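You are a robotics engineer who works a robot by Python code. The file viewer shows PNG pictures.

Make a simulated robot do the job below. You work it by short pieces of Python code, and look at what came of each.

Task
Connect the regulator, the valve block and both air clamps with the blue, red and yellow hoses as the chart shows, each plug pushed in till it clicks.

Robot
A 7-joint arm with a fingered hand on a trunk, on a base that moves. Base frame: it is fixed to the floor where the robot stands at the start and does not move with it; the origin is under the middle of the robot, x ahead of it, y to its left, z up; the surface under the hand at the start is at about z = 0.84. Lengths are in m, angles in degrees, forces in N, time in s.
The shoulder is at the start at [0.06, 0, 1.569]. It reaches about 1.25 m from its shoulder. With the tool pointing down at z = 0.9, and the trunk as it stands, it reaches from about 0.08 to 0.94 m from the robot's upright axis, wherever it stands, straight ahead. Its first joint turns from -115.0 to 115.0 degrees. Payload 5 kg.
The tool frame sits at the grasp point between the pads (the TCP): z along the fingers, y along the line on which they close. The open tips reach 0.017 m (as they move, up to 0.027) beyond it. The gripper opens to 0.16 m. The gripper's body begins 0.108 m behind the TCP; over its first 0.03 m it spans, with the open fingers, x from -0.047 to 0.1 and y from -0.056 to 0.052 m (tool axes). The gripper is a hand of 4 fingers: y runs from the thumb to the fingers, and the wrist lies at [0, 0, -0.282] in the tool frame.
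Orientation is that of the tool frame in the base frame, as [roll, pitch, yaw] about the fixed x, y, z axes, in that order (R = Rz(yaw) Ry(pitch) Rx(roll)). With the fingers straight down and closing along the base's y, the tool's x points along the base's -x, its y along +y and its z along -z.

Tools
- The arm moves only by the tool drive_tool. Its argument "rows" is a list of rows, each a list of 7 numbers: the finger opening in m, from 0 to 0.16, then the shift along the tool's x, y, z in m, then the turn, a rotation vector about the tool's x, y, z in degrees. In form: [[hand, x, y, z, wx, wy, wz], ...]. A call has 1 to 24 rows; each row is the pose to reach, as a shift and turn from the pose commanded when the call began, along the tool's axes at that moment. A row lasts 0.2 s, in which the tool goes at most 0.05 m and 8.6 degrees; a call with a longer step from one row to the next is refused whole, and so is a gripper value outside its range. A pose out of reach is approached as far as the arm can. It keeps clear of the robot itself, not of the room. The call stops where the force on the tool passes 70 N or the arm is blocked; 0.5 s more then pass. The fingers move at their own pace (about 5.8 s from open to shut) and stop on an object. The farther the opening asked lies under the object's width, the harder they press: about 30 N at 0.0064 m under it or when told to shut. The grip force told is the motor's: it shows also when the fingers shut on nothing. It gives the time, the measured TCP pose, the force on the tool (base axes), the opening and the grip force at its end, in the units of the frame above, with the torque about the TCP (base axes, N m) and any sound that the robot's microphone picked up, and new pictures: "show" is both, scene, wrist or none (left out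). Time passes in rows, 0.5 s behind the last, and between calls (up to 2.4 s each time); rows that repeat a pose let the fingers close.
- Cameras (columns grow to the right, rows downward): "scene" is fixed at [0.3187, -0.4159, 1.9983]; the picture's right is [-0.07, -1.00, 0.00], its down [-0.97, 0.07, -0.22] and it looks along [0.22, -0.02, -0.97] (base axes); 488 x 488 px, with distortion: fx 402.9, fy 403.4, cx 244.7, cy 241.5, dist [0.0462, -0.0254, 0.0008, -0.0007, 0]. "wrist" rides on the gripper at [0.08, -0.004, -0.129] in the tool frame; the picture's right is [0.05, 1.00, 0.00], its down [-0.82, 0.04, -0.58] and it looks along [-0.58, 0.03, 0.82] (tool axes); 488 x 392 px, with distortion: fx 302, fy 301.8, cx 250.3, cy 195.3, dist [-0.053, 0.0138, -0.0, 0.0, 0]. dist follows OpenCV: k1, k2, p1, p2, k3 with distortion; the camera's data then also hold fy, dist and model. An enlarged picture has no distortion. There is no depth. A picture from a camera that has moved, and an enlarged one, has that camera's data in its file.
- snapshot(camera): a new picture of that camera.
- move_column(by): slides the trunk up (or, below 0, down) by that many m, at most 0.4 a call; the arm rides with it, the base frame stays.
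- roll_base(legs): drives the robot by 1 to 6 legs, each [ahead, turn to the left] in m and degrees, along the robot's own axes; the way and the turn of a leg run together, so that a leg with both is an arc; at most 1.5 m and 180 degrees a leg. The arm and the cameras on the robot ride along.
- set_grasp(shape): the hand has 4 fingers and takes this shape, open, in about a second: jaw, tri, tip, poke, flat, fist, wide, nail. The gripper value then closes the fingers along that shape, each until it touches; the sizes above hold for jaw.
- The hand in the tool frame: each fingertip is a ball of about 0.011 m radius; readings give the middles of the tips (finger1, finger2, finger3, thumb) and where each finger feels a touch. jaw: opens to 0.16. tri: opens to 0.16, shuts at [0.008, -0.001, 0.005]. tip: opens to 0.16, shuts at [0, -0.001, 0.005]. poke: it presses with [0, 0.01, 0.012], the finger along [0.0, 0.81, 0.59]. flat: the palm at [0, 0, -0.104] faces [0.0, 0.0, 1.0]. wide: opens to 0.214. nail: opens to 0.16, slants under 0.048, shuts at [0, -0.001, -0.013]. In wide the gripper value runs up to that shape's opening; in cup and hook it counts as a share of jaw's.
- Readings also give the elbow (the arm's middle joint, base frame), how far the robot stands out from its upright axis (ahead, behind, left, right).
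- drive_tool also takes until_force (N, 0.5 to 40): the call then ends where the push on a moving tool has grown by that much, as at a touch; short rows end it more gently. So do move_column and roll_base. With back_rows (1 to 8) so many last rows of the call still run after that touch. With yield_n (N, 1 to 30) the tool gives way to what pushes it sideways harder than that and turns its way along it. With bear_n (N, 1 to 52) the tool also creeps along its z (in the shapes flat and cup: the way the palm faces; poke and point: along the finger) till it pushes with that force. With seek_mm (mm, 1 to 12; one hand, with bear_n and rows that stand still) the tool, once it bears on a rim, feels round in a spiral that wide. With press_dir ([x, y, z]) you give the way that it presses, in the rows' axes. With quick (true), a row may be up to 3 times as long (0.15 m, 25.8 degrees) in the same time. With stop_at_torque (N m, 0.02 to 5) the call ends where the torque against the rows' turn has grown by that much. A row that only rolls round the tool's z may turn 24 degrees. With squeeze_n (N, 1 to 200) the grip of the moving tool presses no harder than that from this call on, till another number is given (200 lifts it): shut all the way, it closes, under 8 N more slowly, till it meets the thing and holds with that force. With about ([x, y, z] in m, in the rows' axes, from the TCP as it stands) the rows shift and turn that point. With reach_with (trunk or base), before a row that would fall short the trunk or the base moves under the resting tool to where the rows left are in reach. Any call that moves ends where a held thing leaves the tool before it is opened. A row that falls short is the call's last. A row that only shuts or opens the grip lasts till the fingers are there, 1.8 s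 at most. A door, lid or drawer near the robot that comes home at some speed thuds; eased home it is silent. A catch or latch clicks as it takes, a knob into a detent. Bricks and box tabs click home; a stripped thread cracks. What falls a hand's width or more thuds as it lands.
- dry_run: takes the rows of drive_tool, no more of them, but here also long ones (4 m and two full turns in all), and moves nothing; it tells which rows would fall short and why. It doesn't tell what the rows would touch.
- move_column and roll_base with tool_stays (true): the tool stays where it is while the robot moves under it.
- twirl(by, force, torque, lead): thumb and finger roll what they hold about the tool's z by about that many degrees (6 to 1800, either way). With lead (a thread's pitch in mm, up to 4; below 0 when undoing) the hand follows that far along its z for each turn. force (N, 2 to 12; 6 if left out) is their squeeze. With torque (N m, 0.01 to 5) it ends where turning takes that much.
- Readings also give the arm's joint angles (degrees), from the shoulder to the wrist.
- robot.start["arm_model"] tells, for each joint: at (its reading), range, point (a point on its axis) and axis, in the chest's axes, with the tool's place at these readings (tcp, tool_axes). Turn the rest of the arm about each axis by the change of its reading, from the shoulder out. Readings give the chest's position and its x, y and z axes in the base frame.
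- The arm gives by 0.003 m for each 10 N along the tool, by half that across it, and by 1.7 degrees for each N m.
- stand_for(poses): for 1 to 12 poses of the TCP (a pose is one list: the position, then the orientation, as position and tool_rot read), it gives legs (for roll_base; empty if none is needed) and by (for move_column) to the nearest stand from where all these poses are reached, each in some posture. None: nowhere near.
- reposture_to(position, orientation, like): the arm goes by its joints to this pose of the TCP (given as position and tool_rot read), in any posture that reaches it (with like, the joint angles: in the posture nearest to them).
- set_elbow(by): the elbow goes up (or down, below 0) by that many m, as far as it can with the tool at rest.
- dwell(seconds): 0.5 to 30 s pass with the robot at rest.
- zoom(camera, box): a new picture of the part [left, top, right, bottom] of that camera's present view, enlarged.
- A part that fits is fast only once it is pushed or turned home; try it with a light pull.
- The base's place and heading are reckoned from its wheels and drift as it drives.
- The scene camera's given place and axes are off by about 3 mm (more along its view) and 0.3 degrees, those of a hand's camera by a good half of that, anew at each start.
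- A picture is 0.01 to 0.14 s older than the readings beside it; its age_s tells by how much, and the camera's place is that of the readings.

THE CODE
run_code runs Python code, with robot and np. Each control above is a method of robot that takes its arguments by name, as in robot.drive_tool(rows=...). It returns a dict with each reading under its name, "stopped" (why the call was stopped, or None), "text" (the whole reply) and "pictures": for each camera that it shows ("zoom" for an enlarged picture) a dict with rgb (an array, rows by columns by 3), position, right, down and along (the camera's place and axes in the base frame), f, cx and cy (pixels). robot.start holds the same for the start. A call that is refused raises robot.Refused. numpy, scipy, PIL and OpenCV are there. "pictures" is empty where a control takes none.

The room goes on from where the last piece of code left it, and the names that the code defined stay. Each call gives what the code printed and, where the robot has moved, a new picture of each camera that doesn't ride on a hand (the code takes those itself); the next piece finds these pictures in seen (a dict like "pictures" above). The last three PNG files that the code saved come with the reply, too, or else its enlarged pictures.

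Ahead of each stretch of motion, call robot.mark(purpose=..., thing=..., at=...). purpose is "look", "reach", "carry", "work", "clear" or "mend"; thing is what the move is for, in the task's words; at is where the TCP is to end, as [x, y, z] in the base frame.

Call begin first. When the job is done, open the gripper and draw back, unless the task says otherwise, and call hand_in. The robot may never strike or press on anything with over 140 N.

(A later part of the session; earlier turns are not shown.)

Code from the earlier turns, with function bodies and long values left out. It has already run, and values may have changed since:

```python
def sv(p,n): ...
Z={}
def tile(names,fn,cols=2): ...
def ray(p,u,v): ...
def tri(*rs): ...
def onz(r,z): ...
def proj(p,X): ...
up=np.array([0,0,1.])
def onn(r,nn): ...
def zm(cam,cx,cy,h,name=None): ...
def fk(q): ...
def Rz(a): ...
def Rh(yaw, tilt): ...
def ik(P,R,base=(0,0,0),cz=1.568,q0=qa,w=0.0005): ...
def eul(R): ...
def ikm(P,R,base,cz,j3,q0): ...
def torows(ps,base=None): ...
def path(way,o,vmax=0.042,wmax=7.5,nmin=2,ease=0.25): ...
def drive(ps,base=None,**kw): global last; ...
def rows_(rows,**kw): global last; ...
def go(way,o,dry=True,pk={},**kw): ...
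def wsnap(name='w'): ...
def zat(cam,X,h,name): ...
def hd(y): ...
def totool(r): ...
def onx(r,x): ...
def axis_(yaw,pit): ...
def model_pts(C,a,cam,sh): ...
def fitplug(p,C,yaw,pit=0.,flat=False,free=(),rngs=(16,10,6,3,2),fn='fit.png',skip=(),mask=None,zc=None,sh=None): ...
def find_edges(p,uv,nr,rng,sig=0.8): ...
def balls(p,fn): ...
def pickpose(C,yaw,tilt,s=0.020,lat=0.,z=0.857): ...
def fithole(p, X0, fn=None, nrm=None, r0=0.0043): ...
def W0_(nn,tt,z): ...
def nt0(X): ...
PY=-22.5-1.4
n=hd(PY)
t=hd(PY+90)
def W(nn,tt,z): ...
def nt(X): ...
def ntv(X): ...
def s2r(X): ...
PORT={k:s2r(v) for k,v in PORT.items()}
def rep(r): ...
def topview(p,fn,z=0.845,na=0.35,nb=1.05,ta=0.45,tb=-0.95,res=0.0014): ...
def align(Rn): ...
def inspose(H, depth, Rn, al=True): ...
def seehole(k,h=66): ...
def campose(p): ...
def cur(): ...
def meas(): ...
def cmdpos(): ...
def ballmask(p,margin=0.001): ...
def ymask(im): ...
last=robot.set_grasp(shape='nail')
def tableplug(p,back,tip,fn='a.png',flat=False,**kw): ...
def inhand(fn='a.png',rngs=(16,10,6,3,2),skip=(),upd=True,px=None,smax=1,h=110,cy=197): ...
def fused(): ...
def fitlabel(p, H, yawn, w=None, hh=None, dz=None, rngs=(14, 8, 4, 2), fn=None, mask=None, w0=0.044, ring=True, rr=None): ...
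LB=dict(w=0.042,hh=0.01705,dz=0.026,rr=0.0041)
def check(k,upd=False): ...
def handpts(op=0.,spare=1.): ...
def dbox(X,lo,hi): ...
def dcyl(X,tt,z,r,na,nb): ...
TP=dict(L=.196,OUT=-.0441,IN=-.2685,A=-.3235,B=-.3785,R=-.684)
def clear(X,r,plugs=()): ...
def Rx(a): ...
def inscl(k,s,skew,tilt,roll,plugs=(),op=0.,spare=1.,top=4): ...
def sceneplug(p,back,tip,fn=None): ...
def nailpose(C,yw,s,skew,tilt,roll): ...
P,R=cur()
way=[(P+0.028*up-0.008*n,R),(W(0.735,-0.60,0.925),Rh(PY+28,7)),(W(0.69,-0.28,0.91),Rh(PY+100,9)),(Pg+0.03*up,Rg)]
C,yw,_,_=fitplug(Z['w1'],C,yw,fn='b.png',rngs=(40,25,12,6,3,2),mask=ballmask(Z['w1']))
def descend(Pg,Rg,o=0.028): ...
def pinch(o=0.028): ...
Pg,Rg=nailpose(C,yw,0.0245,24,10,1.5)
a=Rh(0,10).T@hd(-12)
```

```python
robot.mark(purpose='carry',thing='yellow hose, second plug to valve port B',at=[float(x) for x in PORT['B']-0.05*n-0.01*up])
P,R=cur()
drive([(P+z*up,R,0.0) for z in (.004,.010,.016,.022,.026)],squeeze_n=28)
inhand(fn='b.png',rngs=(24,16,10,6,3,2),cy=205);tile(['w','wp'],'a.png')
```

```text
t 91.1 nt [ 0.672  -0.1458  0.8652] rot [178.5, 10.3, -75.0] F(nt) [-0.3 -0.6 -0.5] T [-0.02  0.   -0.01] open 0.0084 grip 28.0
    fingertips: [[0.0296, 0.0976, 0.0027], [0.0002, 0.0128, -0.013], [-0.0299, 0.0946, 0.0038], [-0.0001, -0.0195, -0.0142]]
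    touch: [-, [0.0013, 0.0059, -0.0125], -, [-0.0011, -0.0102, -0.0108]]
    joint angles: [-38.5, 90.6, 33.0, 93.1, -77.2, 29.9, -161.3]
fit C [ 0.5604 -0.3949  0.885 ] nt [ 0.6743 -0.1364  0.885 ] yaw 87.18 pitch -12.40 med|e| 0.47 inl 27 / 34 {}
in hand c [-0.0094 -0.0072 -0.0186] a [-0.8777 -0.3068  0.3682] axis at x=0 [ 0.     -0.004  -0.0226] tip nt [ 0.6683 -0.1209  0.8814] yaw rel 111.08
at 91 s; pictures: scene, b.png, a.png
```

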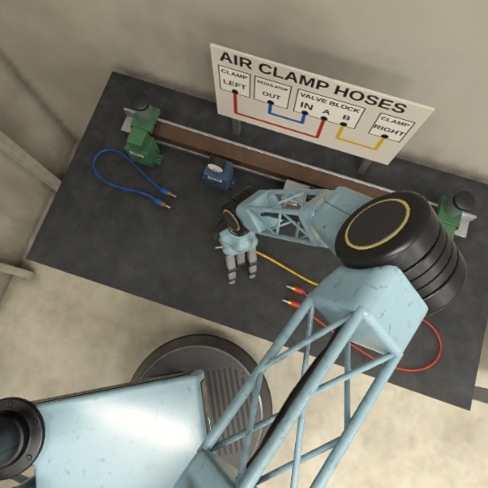

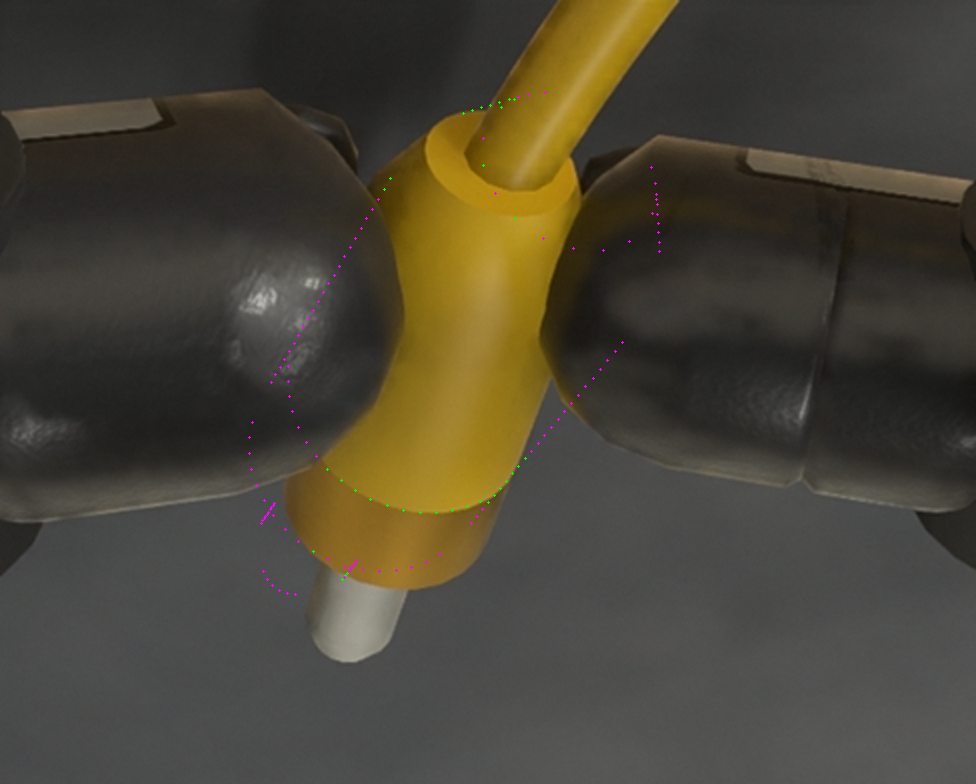

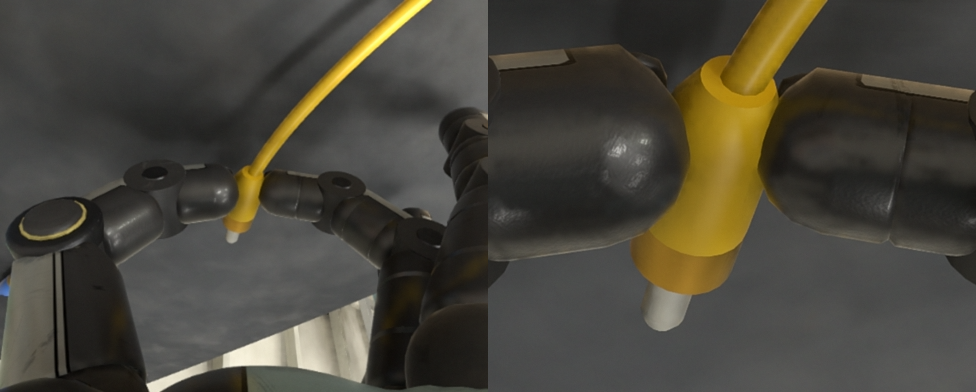

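```python
a=Rh(0,10).T@hd(-11);IH=dict(c=np.array([0,-0.001,-0.009])+0.025*a,a=a)
inhand(fn='b.png',rngs=(10,6,3,2),cy=205,px=((252,82),(176,316)))
def insR(roll,tilt=10):
    a=IH['a'];sk=np.degrees(np.arcsin(-a[1]));tl=np.degrees(np.arctan2(a[2],-a[0]))
    return Rz(PY)@Rx(roll)@Rh(sk,tl)
def posecl(P,R,plugs=(),op=0.,spare=1.,top=4):
    nm,X,r=handpts(op,spare);X=np.array([nt(P+R@x) for x in X]);out={}
    for o,v in clear(X,r,plugs).items():
        for f in set(nm): out[(str(f),o)]=round(1000*v[nm==f].min(),1)
    return sorted(((float(v),)+k for k,v in out.items()))[:top]
for ro in(0,10,20,25,30,35,40):
    Pp,Rp=inspose(W(.8356,TP['B'],.885),0.0158,insR(ro));print(ro,posecl(Pp,Rp,top=3),posecl(Pp,Rp,op=.008,spare=0,top=2),ik(Pp,Rp,(0.0173,-0.204,-85.4),1.57,np.array(last['joint angles'])))
```

```text
fit C [ 0.5542 -0.3785  0.8743] nt [ 0.662  -0.1238  0.8743] yaw 94.38 pitch 0.22 med|e| 0.25 inl 86 / 87 {}
in hand c [-0.0247 -0.0059 -0.0049] a [-0.9683 -0.187   0.1653] axis at x=0 [ 0.     -0.0011 -0.0092] tip nt [ 0.6539 -0.1089  0.8743] yaw rel 118.28
0 [(2.4, 'f3', 'valve'), (9.0, 'thumb', 'valve'), (16.0, 'f1', 'table')] [(8.9, 'thumb', 'valve'), (10.2, 'f3', 'valve')] (array([-33.,  85.,  20.,  84., -76.,  14., -54.]), 0.0)
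10 [(2.4, 'f3', 'valve'), (9.2, 'thumb', 'valve'), (19.2, 'f2', 'valve')] [(9.1, 'thumb', 'valve'), (10.4, 'f3', 'valve')] (array([ -30.,   86.,   20.,   81.,  -25.,   12., -107.]), 0.0)
20 [(2.4, 'f3', 'valve'), (9.3, 'thumb', 'valve'), (18.5, 'f3', 'solA')] [(9.1, 'thumb', 'valve'), (12.0, 'f3', 'valve')] (array([ -27.,   88.,   20.,   77.,   10.,   19., -143.]), 0.0)
25 [(2.4, 'f3', 'valve'), (9.3, 'thumb', 'valve'), (18.1, 'f3', 'solA')] [(9.0, 'thumb', 'valve'), (17.0, 'f3', 'valve')] (array([ -25.,   90.,   20.,   74.,   18.,   25., -150.]), 0.0)
30 [(2.4, 'f3', 'valve'), (9.2, 'thumb', 'valve'), (17.6, 'f3', 'solA')] [(9.0, 'thumb', 'valve'), (19.3, 'thumb', 'table')] (array([ -24.,   92.,   20.,   71.,   23.,   30., -155.]), 0.0)
35 [(3.7, 'f3', 'valve'), (9.1, 'thumb', 'valve'), (17.2, 'f3', 'solA')] [(8.7, 'thumb', 'valve'), (15.3, 'thumb', 'table')] (array([ -23.,   94.,   20.,   68.,   26.,   36., -158.]), 0.0)
40 [(8.0, 'f3', 'valve'), (8.9, 'thumb', 'valve'), (16.5, 'thumb', 'table')] [(8.5, 'thumb', 'valve'), (11.4, 'thumb', 'table')] (array([ -22.,   96.,   20.,   64.,   28.,   43., -160.]), 0.0)
at 91 s; pictures: b.png
```

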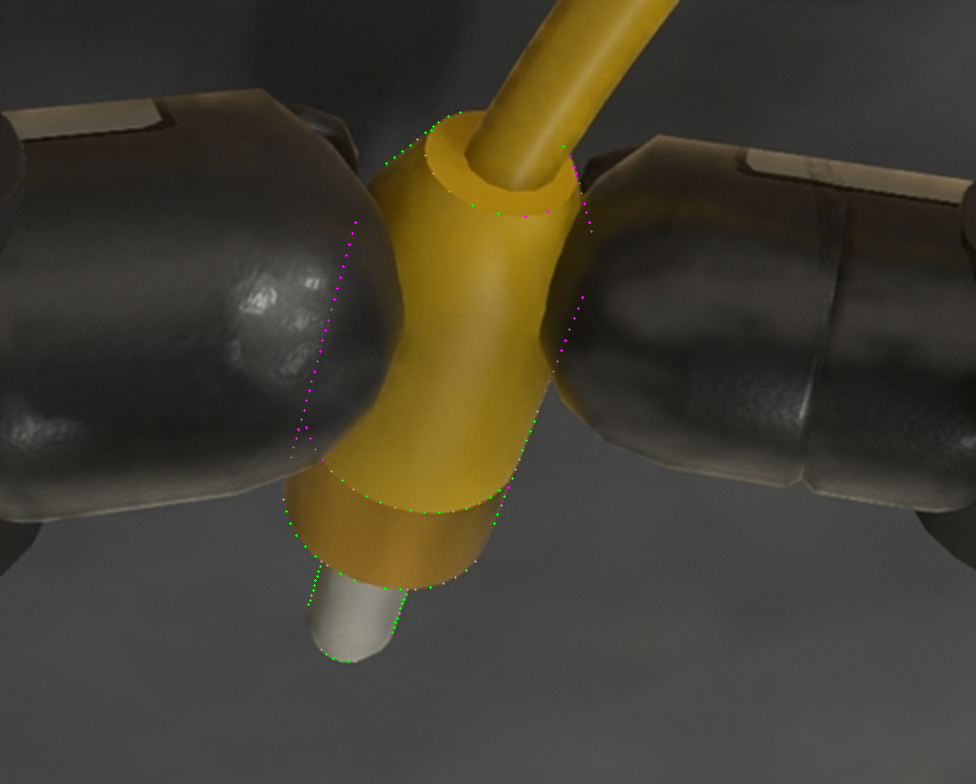

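```python
PORT['B']=W(.8358,-.3783,.8852)
Pp,Rp=inspose(PORT['B'],-0.008,insR(38))
way=[(W(0.715,-0.195,0.945),Rh(PY+98,10)),(W(0.755,-0.33,0.955),Rz(PY)@Rx(16)@Rh(38,10)),(Pp-0.02*n+0.02*up,Rp),(Pp,Rp)]
def pathcl(ps,plugs=(),op=0.,spare=1.):
    return min((posecl(P,R,plugs,op,spare,top=1)[0]+(i,) for i,(P,R,_) in enumerate(ps)))
ps=path(way,0.0,vmax=0.03,wmax=7.5,ease=0.2);ps+=[ps[-1]];print(len(ps),pathcl(ps))
def run(ps,**kw):
    k=int(np.ceil(len(ps)/24));d=robot.dry_run(rows=torows(ps[::-1][::k][::-1],(cmdpos(),cur()[1])))
    assert d['text'].startswith('every row'),d['text']
    for i in range(0,len(ps),24):
        r=drive(ps[i:i+24],base=(cmdpos(),cur()[1]),**kw)
        if r['stopped']: break
    return r
run(ps)
def presee(k):
    C,a=inhand(fn='b.png',rngs=(10,6,3,2),cy=205);zat('wrist',PORT[k]+0.016*up,110,'wl')
    H,_=fitlabel(Z['wl'],PORT[k],PY,rngs=(20,12,6,3,2),fn='c.png',**LB);tile(['w','wl'],'a.png')
    print('tip - hole',ntv(C+0.017*a-H));print('cam',nt(cur()[0]),'meas',nt(meas()[0]),'cmd',nt(cmdpos()));return H
H=presee('B')
```

```text
24 (10.0, 'f1', 'table', 0)
t 96.1 nt [ 0.7872 -0.3707  0.8794] rot [141.4, 14.0, 158.6] F(nt) [-0.5 -0.4 -0.2] T [-0.01  0.01 -0.04] open 0.0074 grip 27.7
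    fingertips: [[0.0302, 0.0946, 0.0049], [0.0002, 0.0131, -0.0119], [-0.0303, 0.094, 0.005], [-0.0001, -0.0181, -0.0141]]
    touch: [-, [0.0004, 0.0059, -0.0112], -, [-0.0017, -0.0082, -0.0097]]
    joint angles: [-3.4, 106.3, 50.3, 69.2, -34.0, 39.5, -124.0]
fit C [ 0.588  -0.6706  0.8858] nt [ 0.8113 -0.3772  0.8858] yaw -24.05 pitch 0.50 med|e| 0.19 inl 86 / 86 {}
in hand c [-0.0247 -0.0056 -0.005 ] a [-0.9713 -0.1804  0.1553] axis at x=0 [ 0.     -0.001  -0.0089] tip nt [ 0.8283 -0.3772  0.8859] yaw rel -0.15
label fit: hole nt [ 0.8364 -0.379   0.8868] yaw -23.82 w,h,dz,r [42.0002 17.0497 25.9998  4.0999] med 0.18 103 / 108
tip - hole [-0.0082  0.0018 -0.0009]
cam [ 0.7872 -0.3707  0.8794] meas [ 0.7867 -0.3714  0.8781] cmd [ 0.7868 -0.3716  0.879 ]
at 96 s; pictures: scene, b.png, c.png, a.png
```

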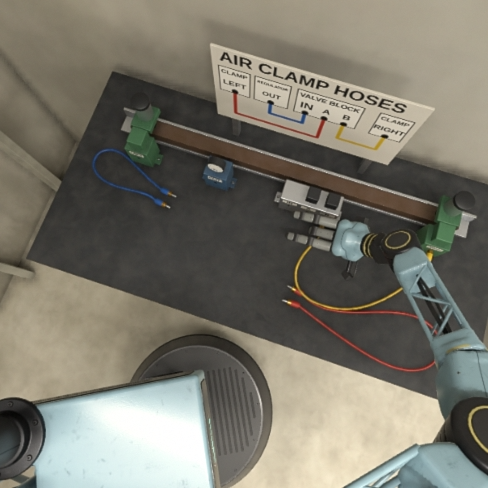

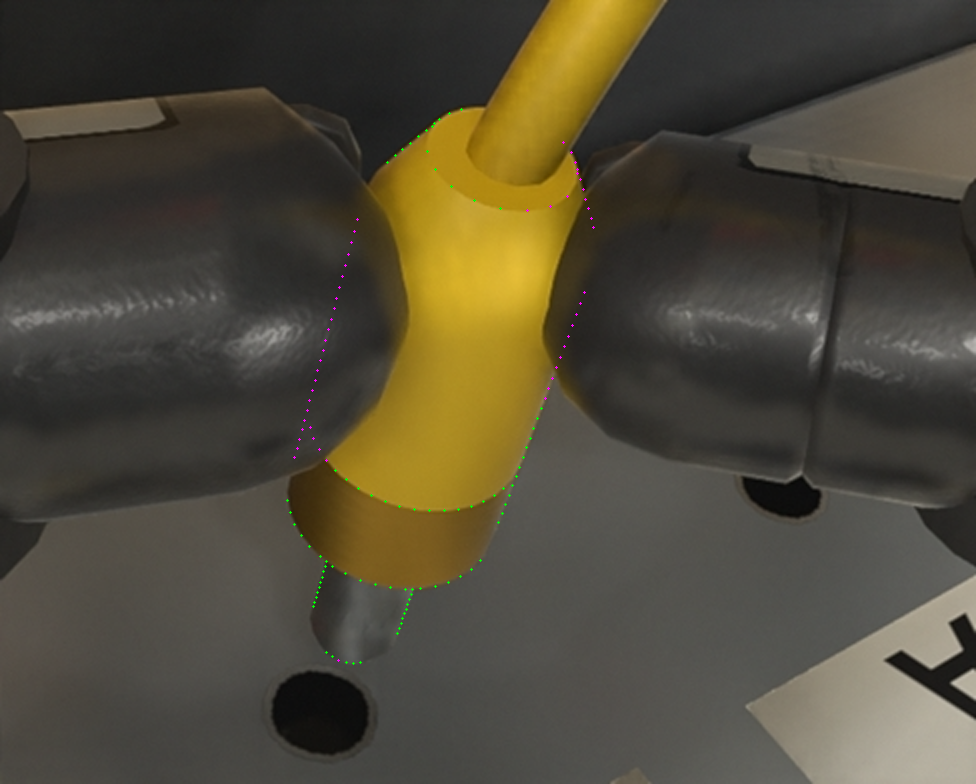

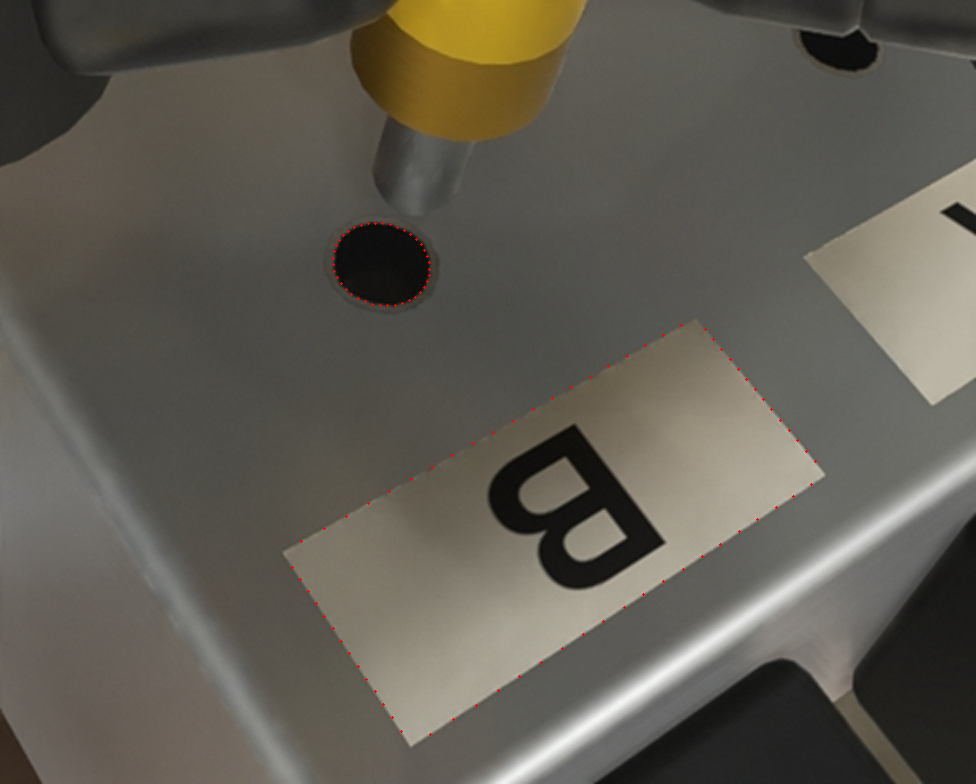

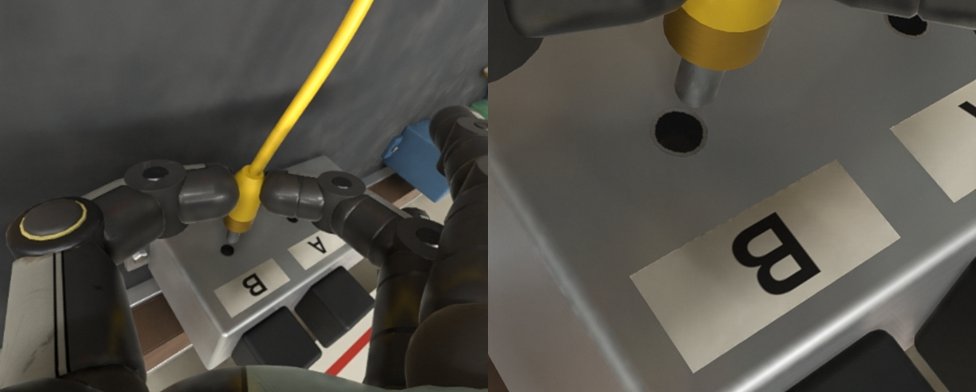

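```python
def feed(k,H,what):
    PORT[k]=H;P,R=cur()
    robot.mark(purpose='work',thing=what,at=[float(x) for x in inspose(H,0.016,R,False)[0]])
    drive([(*inspose(H,d,R,False),0.0) for d in(-0.006,-0.004,-0.002,0,0.002,0.004,0.006,0.008,0.010,0.012)],until_force=6)
    return check(k)
H,C,a=feed('B',H,'yellow plug into valve port B')
```

```text
t 98.5 nt [ 0.8062 -0.3743  0.8793] rot [141.5, 13.9, 158.6] F(nt) [-4.9 -0.1 -1.2] T [ 0.    0.02 -0.06] open 0.0071 grip 27.9
    fingertips: [[0.0302, 0.0946, 0.0049], [0.0002, 0.0131, -0.0119], [-0.0303, 0.094, 0.005], [-0.0001, -0.0181, -0.0141]]
    touch: [-, [0.0005, 0.0058, -0.0111], -, [-0.0027, -0.0091, -0.009]]
    joint angles: [-5.2, 106.9, 51.4, 65.8, -33.4, 41.3, -124.3]
label fit: hole nt [ 0.8373 -0.3805  0.8857] yaw -23.85 w,h,dz,r [42.0001 17.0498 26.      4.1   ] med 0.12 61 / 62
fit C [ 0.6041 -0.6813  0.8857] nt [ 0.8302 -0.3805  0.8857] yaw -24.41 pitch 0.54 med|e| 0.20 inl 60 / 62 {}
in hand c [-0.0246 -0.0053 -0.0048] a [-0.9716 -0.1821  0.1512] axis at x=0 [ 0.     -0.0007 -0.0086] tip nt [ 0.8472 -0.3806  0.8859] yaw rel -0.51
gap collar-face 0.0070 axis offset at face [ 0.     -0.0001  0.    ]
at 98 s; pictures: scene, b.png, a.png
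```

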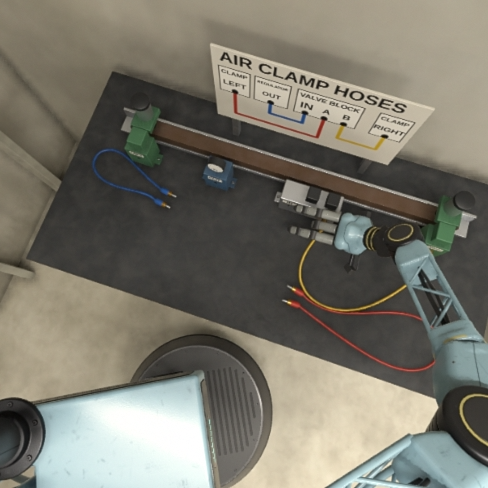

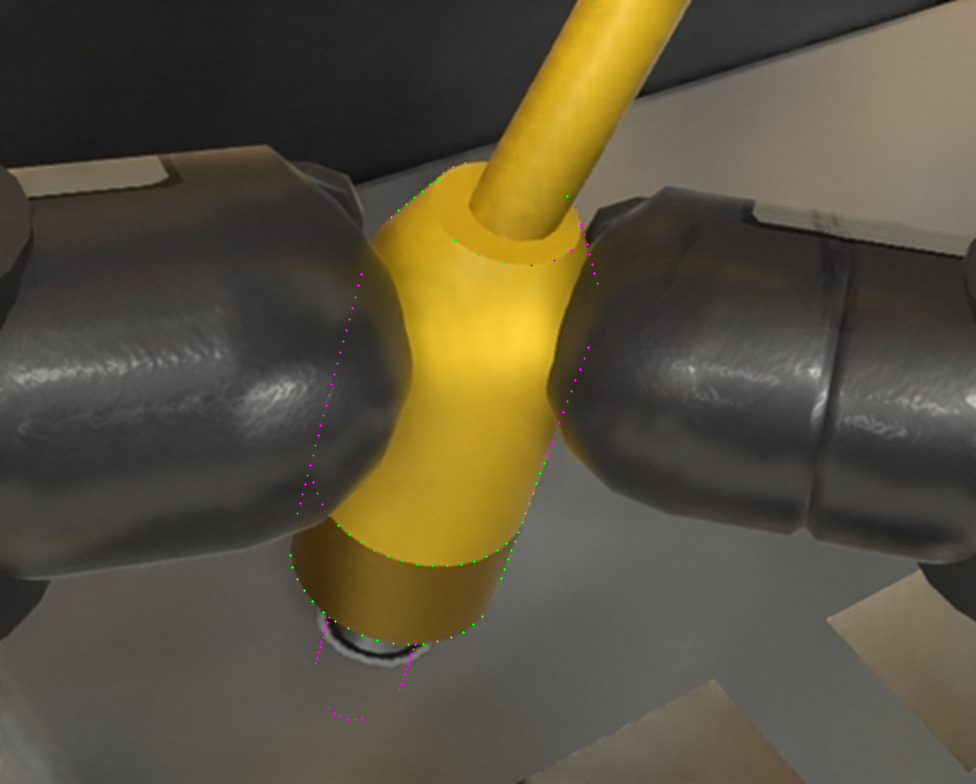

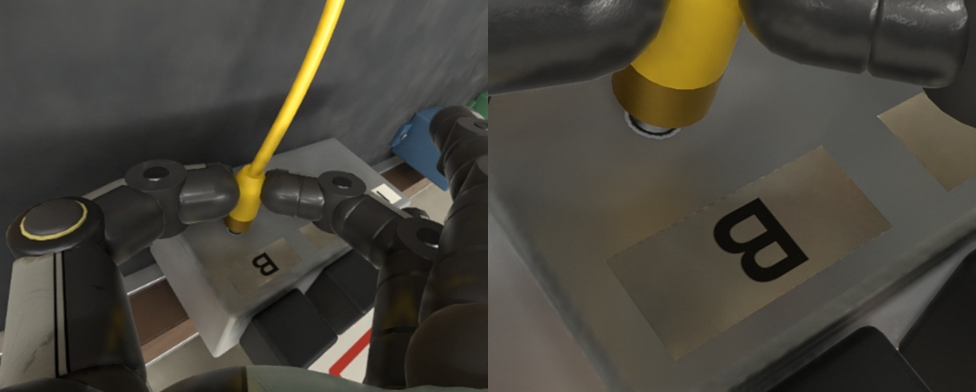

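```python
def home(k,dist=0.0085):
    P,R=cur()
    drive([(P+n*d,R,0.0) for d in np.linspace(0,dist,7)[1:]],until_force=20)
    snap='snap' in last['text'] or 'click' in last['text']
    H,C,a=check(k);return snap,(H-C)@n
def tug(k):
    P,R=cur();f=-ntv(last['wrist_force'])[0];d=(max(f,0)+5)/2500
    drive([(P-n*x,R,0.0) for x in(d*0.5,d*0.85,d,d,d)])
    check(k)
sn,gap=home('B')
if sn and gap<0.002: tug('B')
```

```text
t 99.9 nt [ 0.8122 -0.372   0.8797] rot [141.5, 13.8, 158.6] F(nt) [-9.8 -2.8 -0.2] T [ 0.05 -0.03 -0.1 ] open 0.0071 grip 27.8
    fingertips: [[0.0302, 0.0946, 0.0049], [0.0002, 0.0131, -0.0119], [-0.0303, 0.094, 0.005], [-0.0001, -0.0181, -0.0141]]
    touch: [-, [0.0013, 0.0062, -0.0118], -, [-0.003, -0.0093, -0.0088]]
    joint angles: [-6.0, 107.2, 51.8, 64.5, -33.1, 42.0, -124.4]
    heard: snap
label fit: hole nt [ 0.8368 -0.3781  0.8859] yaw -23.69 w,h,dz,r [42.     17.0499 26.      4.1   ] med 0.11 64 / 64
fit C [ 0.6101 -0.6814  0.886 ] nt [ 0.8358 -0.3781  0.886 ] yaw -24.14 pitch 0.22 med|e| 0.18 inl 58 / 59 {}
in hand c [-0.0242 -0.0052 -0.0048] a [-0.9708 -0.1814  0.1568] axis at x=0 [ 0.     -0.0007 -0.0087] tip nt [ 0.8528 -0.3782  0.8861] yaw rel -0.24
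gap collar-face 0.0010 axis offset at face [-0.     -0.      0.0001]
t 100.9 nt [ 0.8118 -0.3721  0.8797] rot [141.5, 13.9, 158.6] F(nt) [ 2.5 -2.  -0.4] T [ 0.04  0.06 -0.03] open 0.007 grip 28.1
    mean F(nt) [ 1.44 -1.84 -1.21]
    fingertips: [[0.0302, 0.0946, 0.0049], [0.0002, 0.0131, -0.0119], [-0.0303, 0.094, 0.005], [-0.0001, -0.0181, -0.0141]]
    touch: [-, [0.0007, 0.007, -0.0113], -, [-0.0032, -0.0095, -0.0088]]
    joint angles: [-5.8, 107.1, 51.7, 64.8, -33.2, 41.8, -124.4]
label fit: hole nt [ 0.8369 -0.3782  0.8859] yaw -23.68 w,h,dz,r [42.0001 17.0498 26.      4.1   ] med 0.11 63 / 63
fit C [ 0.61   -0.6815  0.886 ] nt [ 0.8358 -0.3783  0.886 ] yaw -24.05 pitch -0.11 med|e| 0.16 inl 60 / 60 {}
in hand c [-0.0245 -0.0054 -0.0048] a [-0.9693 -0.1847  0.1622] axis at x=0 [ 0.     -0.0007 -0.0089] tip nt [ 0.8528 -0.3783  0.886 ] yaw rel -0.15
gap collar-face 0.0011 axis offset at face [ 0.     -0.0001  0.0002]
at 101 s; pictures: scene, b.png, a.png
```

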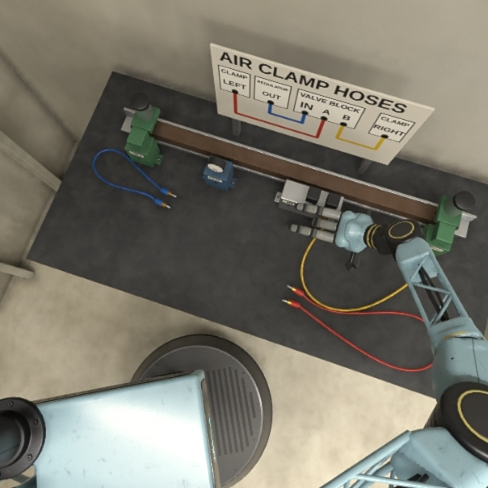

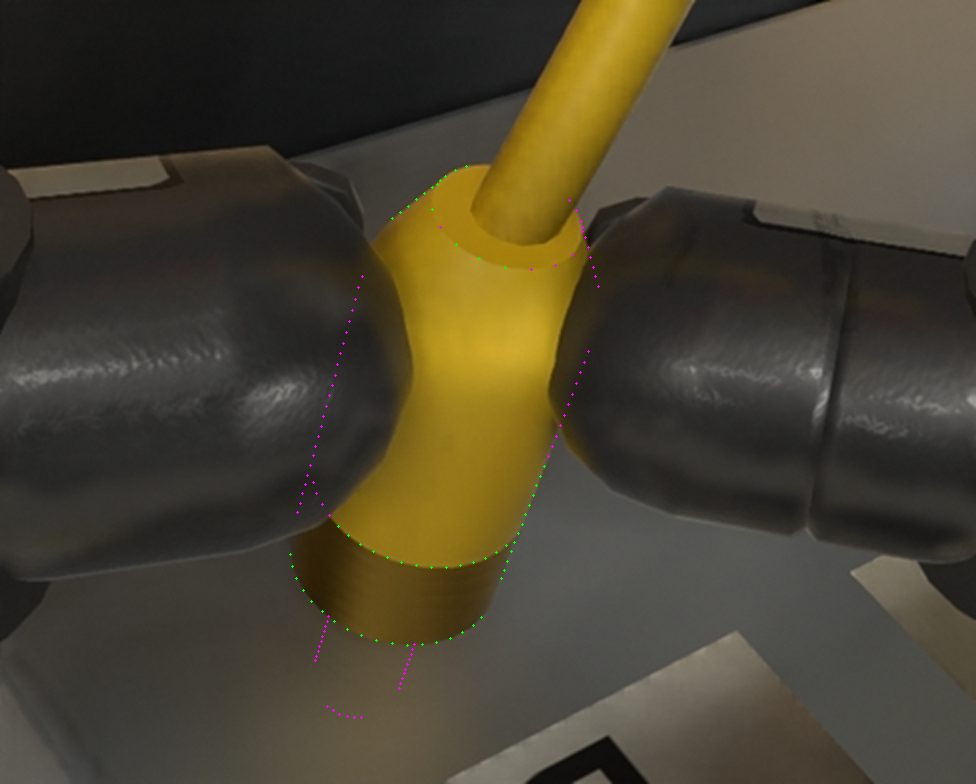

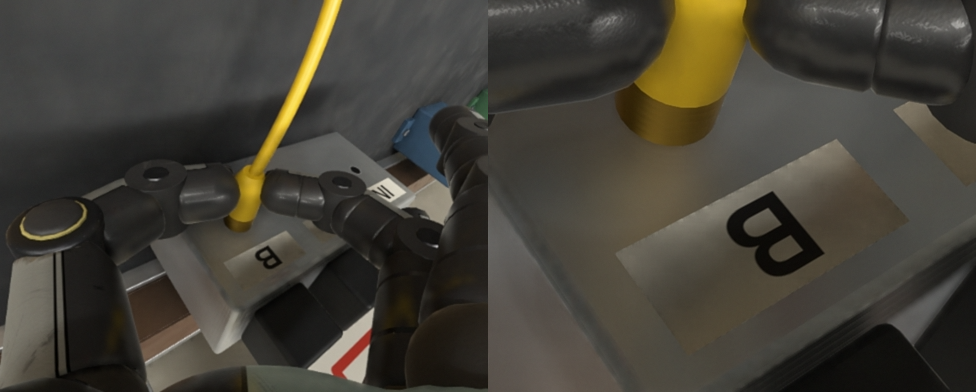

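```python
def tug(k):
    P,R=cur();f=-ntv(last['wrist_force'])[0];d=(max(f,0)+5.5)/2050
    drive([(P-n*x,R,0.0) for x in(d*0.5,d*0.85,d,d)])
    H,C,a=check(k);return (H-C)@n
P,R=cur();drive([(P-n*0.0018,R,0.0)]*2);H,C,a=check('B')
assert (H-C)@n<0.002
robot.mark(purpose='clear',thing='yellow plug in valve port B',at=[float(x) for x in P-0.03*R[:,2]])
rows_([[0.026,0,0,0,0,0,0]])
zm('scene',300,293,50,'sr2');zm('scene',330,280,130,'s2');tile(['sr2','s2','w'],'a.png');topview(robot.snapshot(camera='scene')['pictures']['scene'],'b.png')
```

```text
t 101.4 nt [ 0.8102 -0.3734  0.8794] rot [141.5, 14.0, 158.6] F(nt) [ 6.6 -0.9 -1.5] T [0.02 0.14 0.03] open 0.007 grip 28.5
    fingertips: [[0.0302, 0.0946, 0.0049], [0.0002, 0.0131, -0.0119], [-0.0303, 0.094, 0.005], [-0.0001, -0.0181, -0.0141]]
    touch: [-, [0.001, 0.0056, -0.0104], -, [-0.0034, -0.0089, -0.0092]]
    joint angles: [-5.7, 107.0, 51.7, 64.9, -33.2, 41.7, -124.5]
label fit: hole nt [ 0.8356 -0.3793  0.8857] yaw -23.63 w,h,dz,r [42.     17.0499 26.      4.1   ] med 0.11 66 / 66
fit C [ 0.6084 -0.6821  0.8858] nt [ 0.8346 -0.3795  0.8858] yaw -23.91 pitch 0.19 med|e| 0.18 inl 61 / 61 {}
in hand c [-0.0249 -0.0053 -0.0048] a [-0.9707 -0.1809  0.1584] axis at x=0 [ 0.     -0.0007 -0.0088] tip nt [ 0.8516 -0.3795  0.8858] yaw rel -0.01
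gap collar-face 0.0011 axis offset at face [-0.     -0.0001  0.0001]
t 104.0 nt [ 0.8099 -0.3737  0.8797] rot [141.5, 14.0, 158.6] F(nt) [-0.5 -0.4  0.5] T [ 0.   -0.01  0.02] open 0.0267 grip 0.0
    mean F(nt) [ 0.5  -0.25 -0.23]
    fingertips: [[0.0299, 0.1245, -0.0155], [-0.0001, 0.0249, -0.0113], [-0.0301, 0.1246, -0.0133], [0.0002, -0.0261, -0.0142]]
    joint angles: [-5.8, 107.0, 51.7, 64.9, -33.2, 41.8, -124.5]
at 104 s; pictures: scene, a.png, b.png
```

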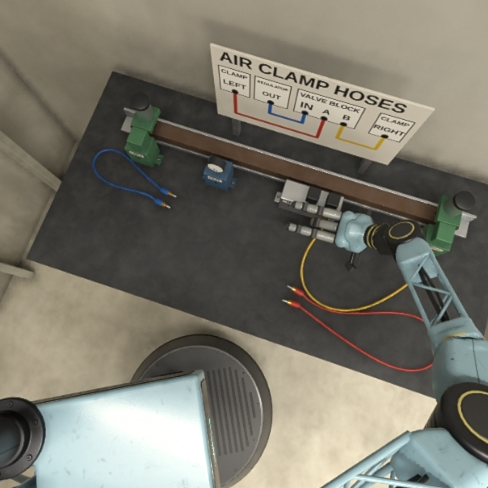

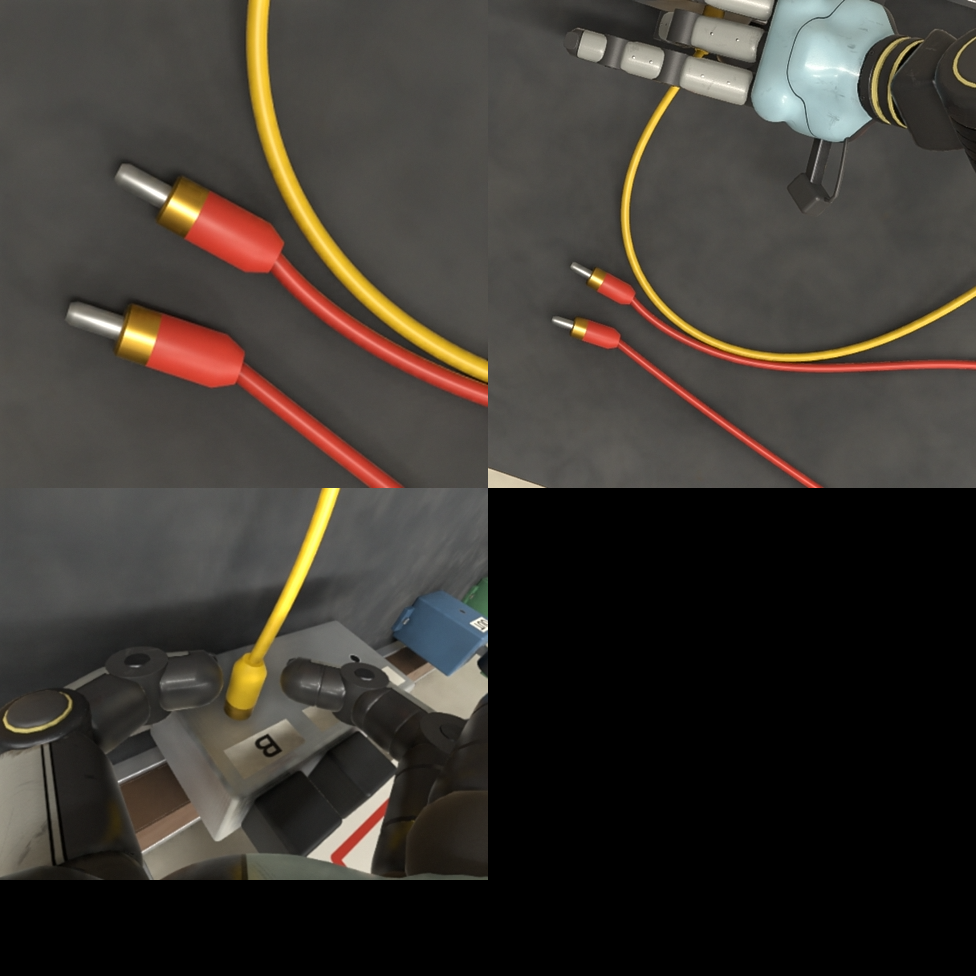

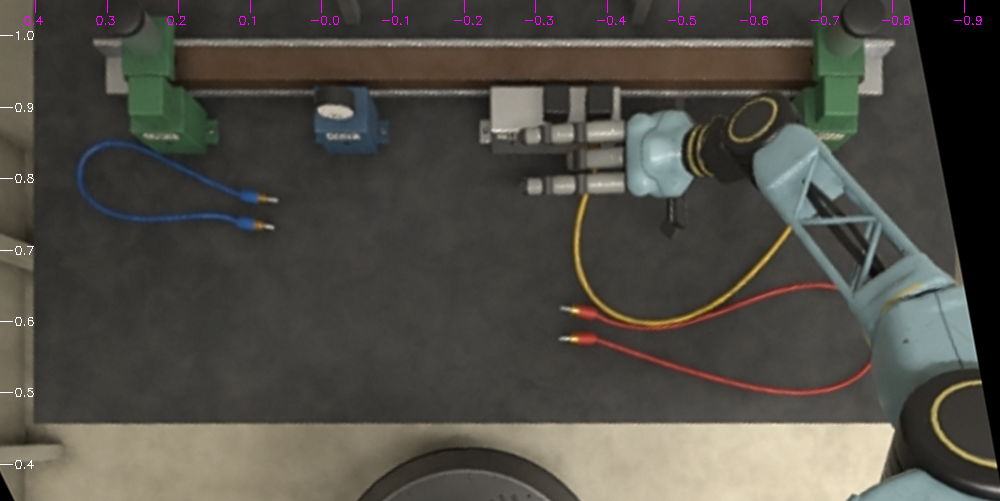

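```python
C1,y1=sceneplug(Z['sr2'],(279,260),(117,172));C2,y2=sceneplug(Z['sr2'],(241,370),(66,313))
def sweeppose(C,yw,s,lat,z=0.861,tilt=0):  # thumb (open 0.05) at 'lat' to the right of the plug's axis
    R=Rh(yw,tilt);P=C-s*hd(yw)+hd(yw+90)*(0.038-lat);P[2]=z;return P,R
Ps,Rs=sweeppose(C2-0.003*t,y2,0.022,0.018)
P,R=cur()
way=[(P-0.03*R[:,2]-0.004*n,R),(W(0.745,-0.39,0.945),Rz(PY)@Rx(20)@Rh(32,6)),(W(0.60,-0.378,0.925),Rh(PY+78,1)),(Ps+0.024*up,Rs)]
ps=path(way,0.05,vmax=0.036);ps=[(p,r,0.026 if i<3 else o) for i,(p,r,o) in enumerate(ps)];ps+=[ps[-1]]
print(len(ps),pathcl(ps,op=0.008,spare=0),[nt(p[0]) for p in ps[:6]])
robot.mark(purpose='reach',thing='red hose, first plug',at=[float(x) for x in Ps])
run(ps)
cur();zat('wrist',(C1+C2)/2-0.01*t,120,'w1');bm=ballmask(Z['w1'])
C2,y2,_,_=fitplug(Z['w1'],C2-0.002*t,y2,fn='b.png',rngs=(25,12,6,3,2),mask=bm)
C1,y1,_,_=fitplug(Z['w1'],C1-0.002*t,y1,fn='c.png',rngs=(25,12,6,3,2),mask=bm);tile(['w','w1'],'a.png')
```

```text
fit C [ 0.435 -0.56   0.848] nt [ 0.6265 -0.3381  0.848 ] yaw 57.06 pitch 0.00 med|e| 0.11 inl 129 / 130 {}
scene plug nt [ 0.6161 -0.3509  0.848 ] yaw rel 79.55860011113542
fit C [ 0.3984 -0.5431  0.848 ] nt [ 0.5862 -0.3375  0.848 ] yaw 67.66 pitch 0.00 med|e| 0.10 inl 132 / 132 {}
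scene plug nt [ 0.5759 -0.3493  0.848 ] yaw rel 90.16414699771597
19 (10.7, 'thumb', 'valve', 0) [array([ 0.809 , -0.3763,  0.8826]), array([ 0.8062, -0.3845,  0.891 ]), array([ 0.7995, -0.3925,  0.9048]), array([ 0.7898, -0.3923,  0.9175]), array([ 0.7764, -0.3917,  0.9313]), array([ 0.7612, -0.3909,  0.9413])]
t 108.7 nt [ 0.5567 -0.3747  0.883 ] rot [-179.9, 0.3, -113.9] F(nt) [ 0.4  0.2 -0.5] T [-0.01  0.02 -0.01] open 0.0495 grip 0.1
    fingertips: [[0.0299, 0.1245, -0.0155], [0.0002, 0.0353, -0.0094], [-0.0299, 0.1241, -0.0153], [-0.0002, -0.0383, -0.0122]]
    joint angles: [-24.2, 81.5, 17.5, 112.6, -127.7, 21.7, -84.9]
fit C [ 0.3825 -0.5525  0.8484] nt [ 0.5755 -0.3525  0.8484] yaw 66.43 pitch -0.06 med|e| 0.11 inl 133 / 138 {}
fit C [ 0.4182 -0.5695  0.8513] nt [ 0.615  -0.3536  0.8513] yaw 57.67 pitch 7.19 med|e| 0.13 inl 57 / 64 {}
at 109 s; pictures: scene, b.png, c.png, a.png
```

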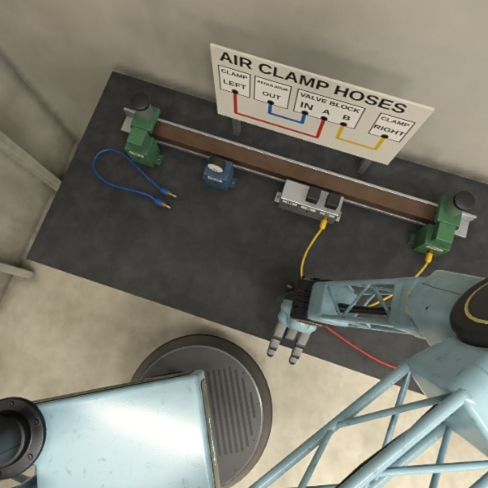

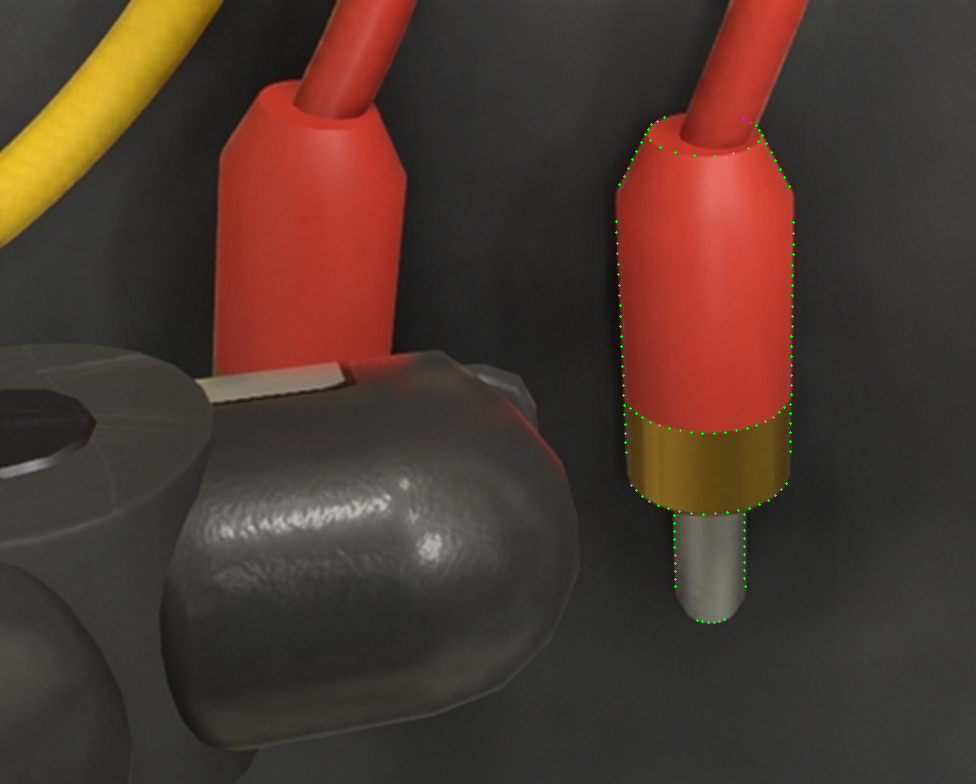

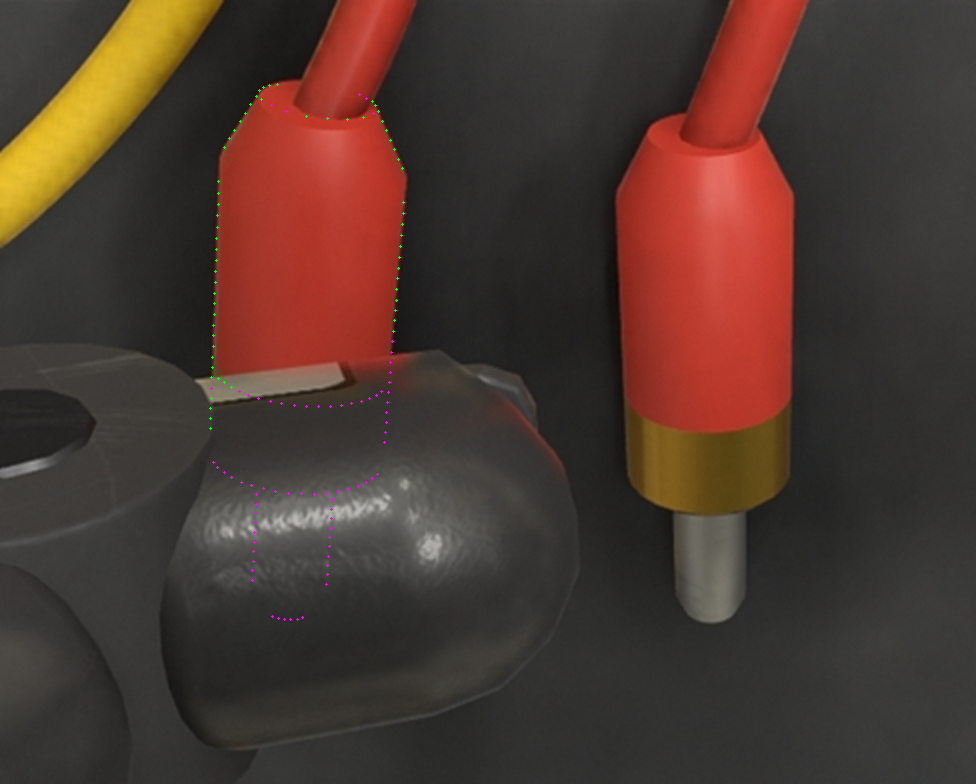

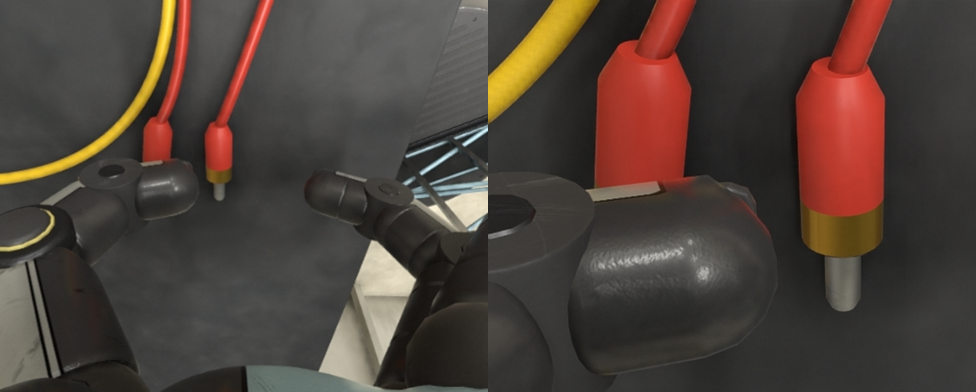

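```python
def scoop(C,yw,s,tilt,side=1,o0=0.05,skew=0,roll=0,extra=0.):
    # side=+1: neighbour on the thumb's side, plug is eased to the left; -1: on the finger's side
    Pg,Rg=nailpose(C,yw,s,skew,tilt,roll);L=hd(yw+90)*side
    def pose(o,push,dz): return (Pg+L*(o/2-0.0068+push)+up*dz,Rg,o)
    return pose
pose=scoop(C2,y2,0.022,6)
drive([pose(0.05,0,0.032),pose(0.05,0,0.021)])
seq=[(0.05,0,.0155),(0.05,0,.012),(0.044,.006,.011),(0.039,.0125,.010),(0.033,.0195,.0085),(0.028,.026,.006),(0.028,.029,.003),(0.028,.030,.001)]
drive([pose(*q) for q in seq],until_force=4)
zm('wrist',225,190,130,'w1');tile(['w','w1'],'a.png')
C2n,y2n,_,_=fitplug(Z['w1'],C2+0.030*hd(y2+90),y2,fn='b.png',rngs=(30,20,12,6,3,2),mask=ballmask(Z['w1']));P,R=cur();print(R.T@(C2n-0.022*hd(y2n)-P))
```

```text
t 109.6 nt [ 0.5597 -0.3737  0.863 ] rot [179.9, 6.1, -113.4] F(nt) [ 0.4 -0.1  0. ] T [ 0.    0.02 -0.03] open 0.0495 grip 0.2
    fingertips: [[0.0299, 0.1245, -0.0155], [0.0002, 0.0353, -0.0094], [-0.0299, 0.1241, -0.0153], [-0.0002, -0.0383, -0.0122]]
    joint angles: [-23.1, 83.5, 15.8, 108.9, -127.3, 13.7, -88.1]
t 111.8 nt [ 0.5383 -0.3727  0.8394] rot [179.9, 6.1, -113.4] F(nt) [-0.1  0.2 -0.2] T [-0.    0.01 -0.01] open 0.025 grip 0.1
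    fingertips: [[0.03, 0.1236, -0.0148], [-0.0003, 0.0221, -0.0119], [-0.0305, 0.1241, -0.015], [0.0, -0.0258, -0.0138]]
    touch: [-, -, -, [0.0075, -0.0175, -0.0012]]
    joint angles: [-19.6, 86.9, 17.3, 108.7, -131.4, 17.0, -87.7]
fit C [ 0.351  -0.5346  0.8485] nt [ 0.5394 -0.3489  0.8485] yaw 71.51 pitch 0.09 med|e| 0.19 inl 134 / 135 {}
[-0.0028 -0.0032 -0.0089]
at 112 s; pictures: scene, a.png, b.png
```

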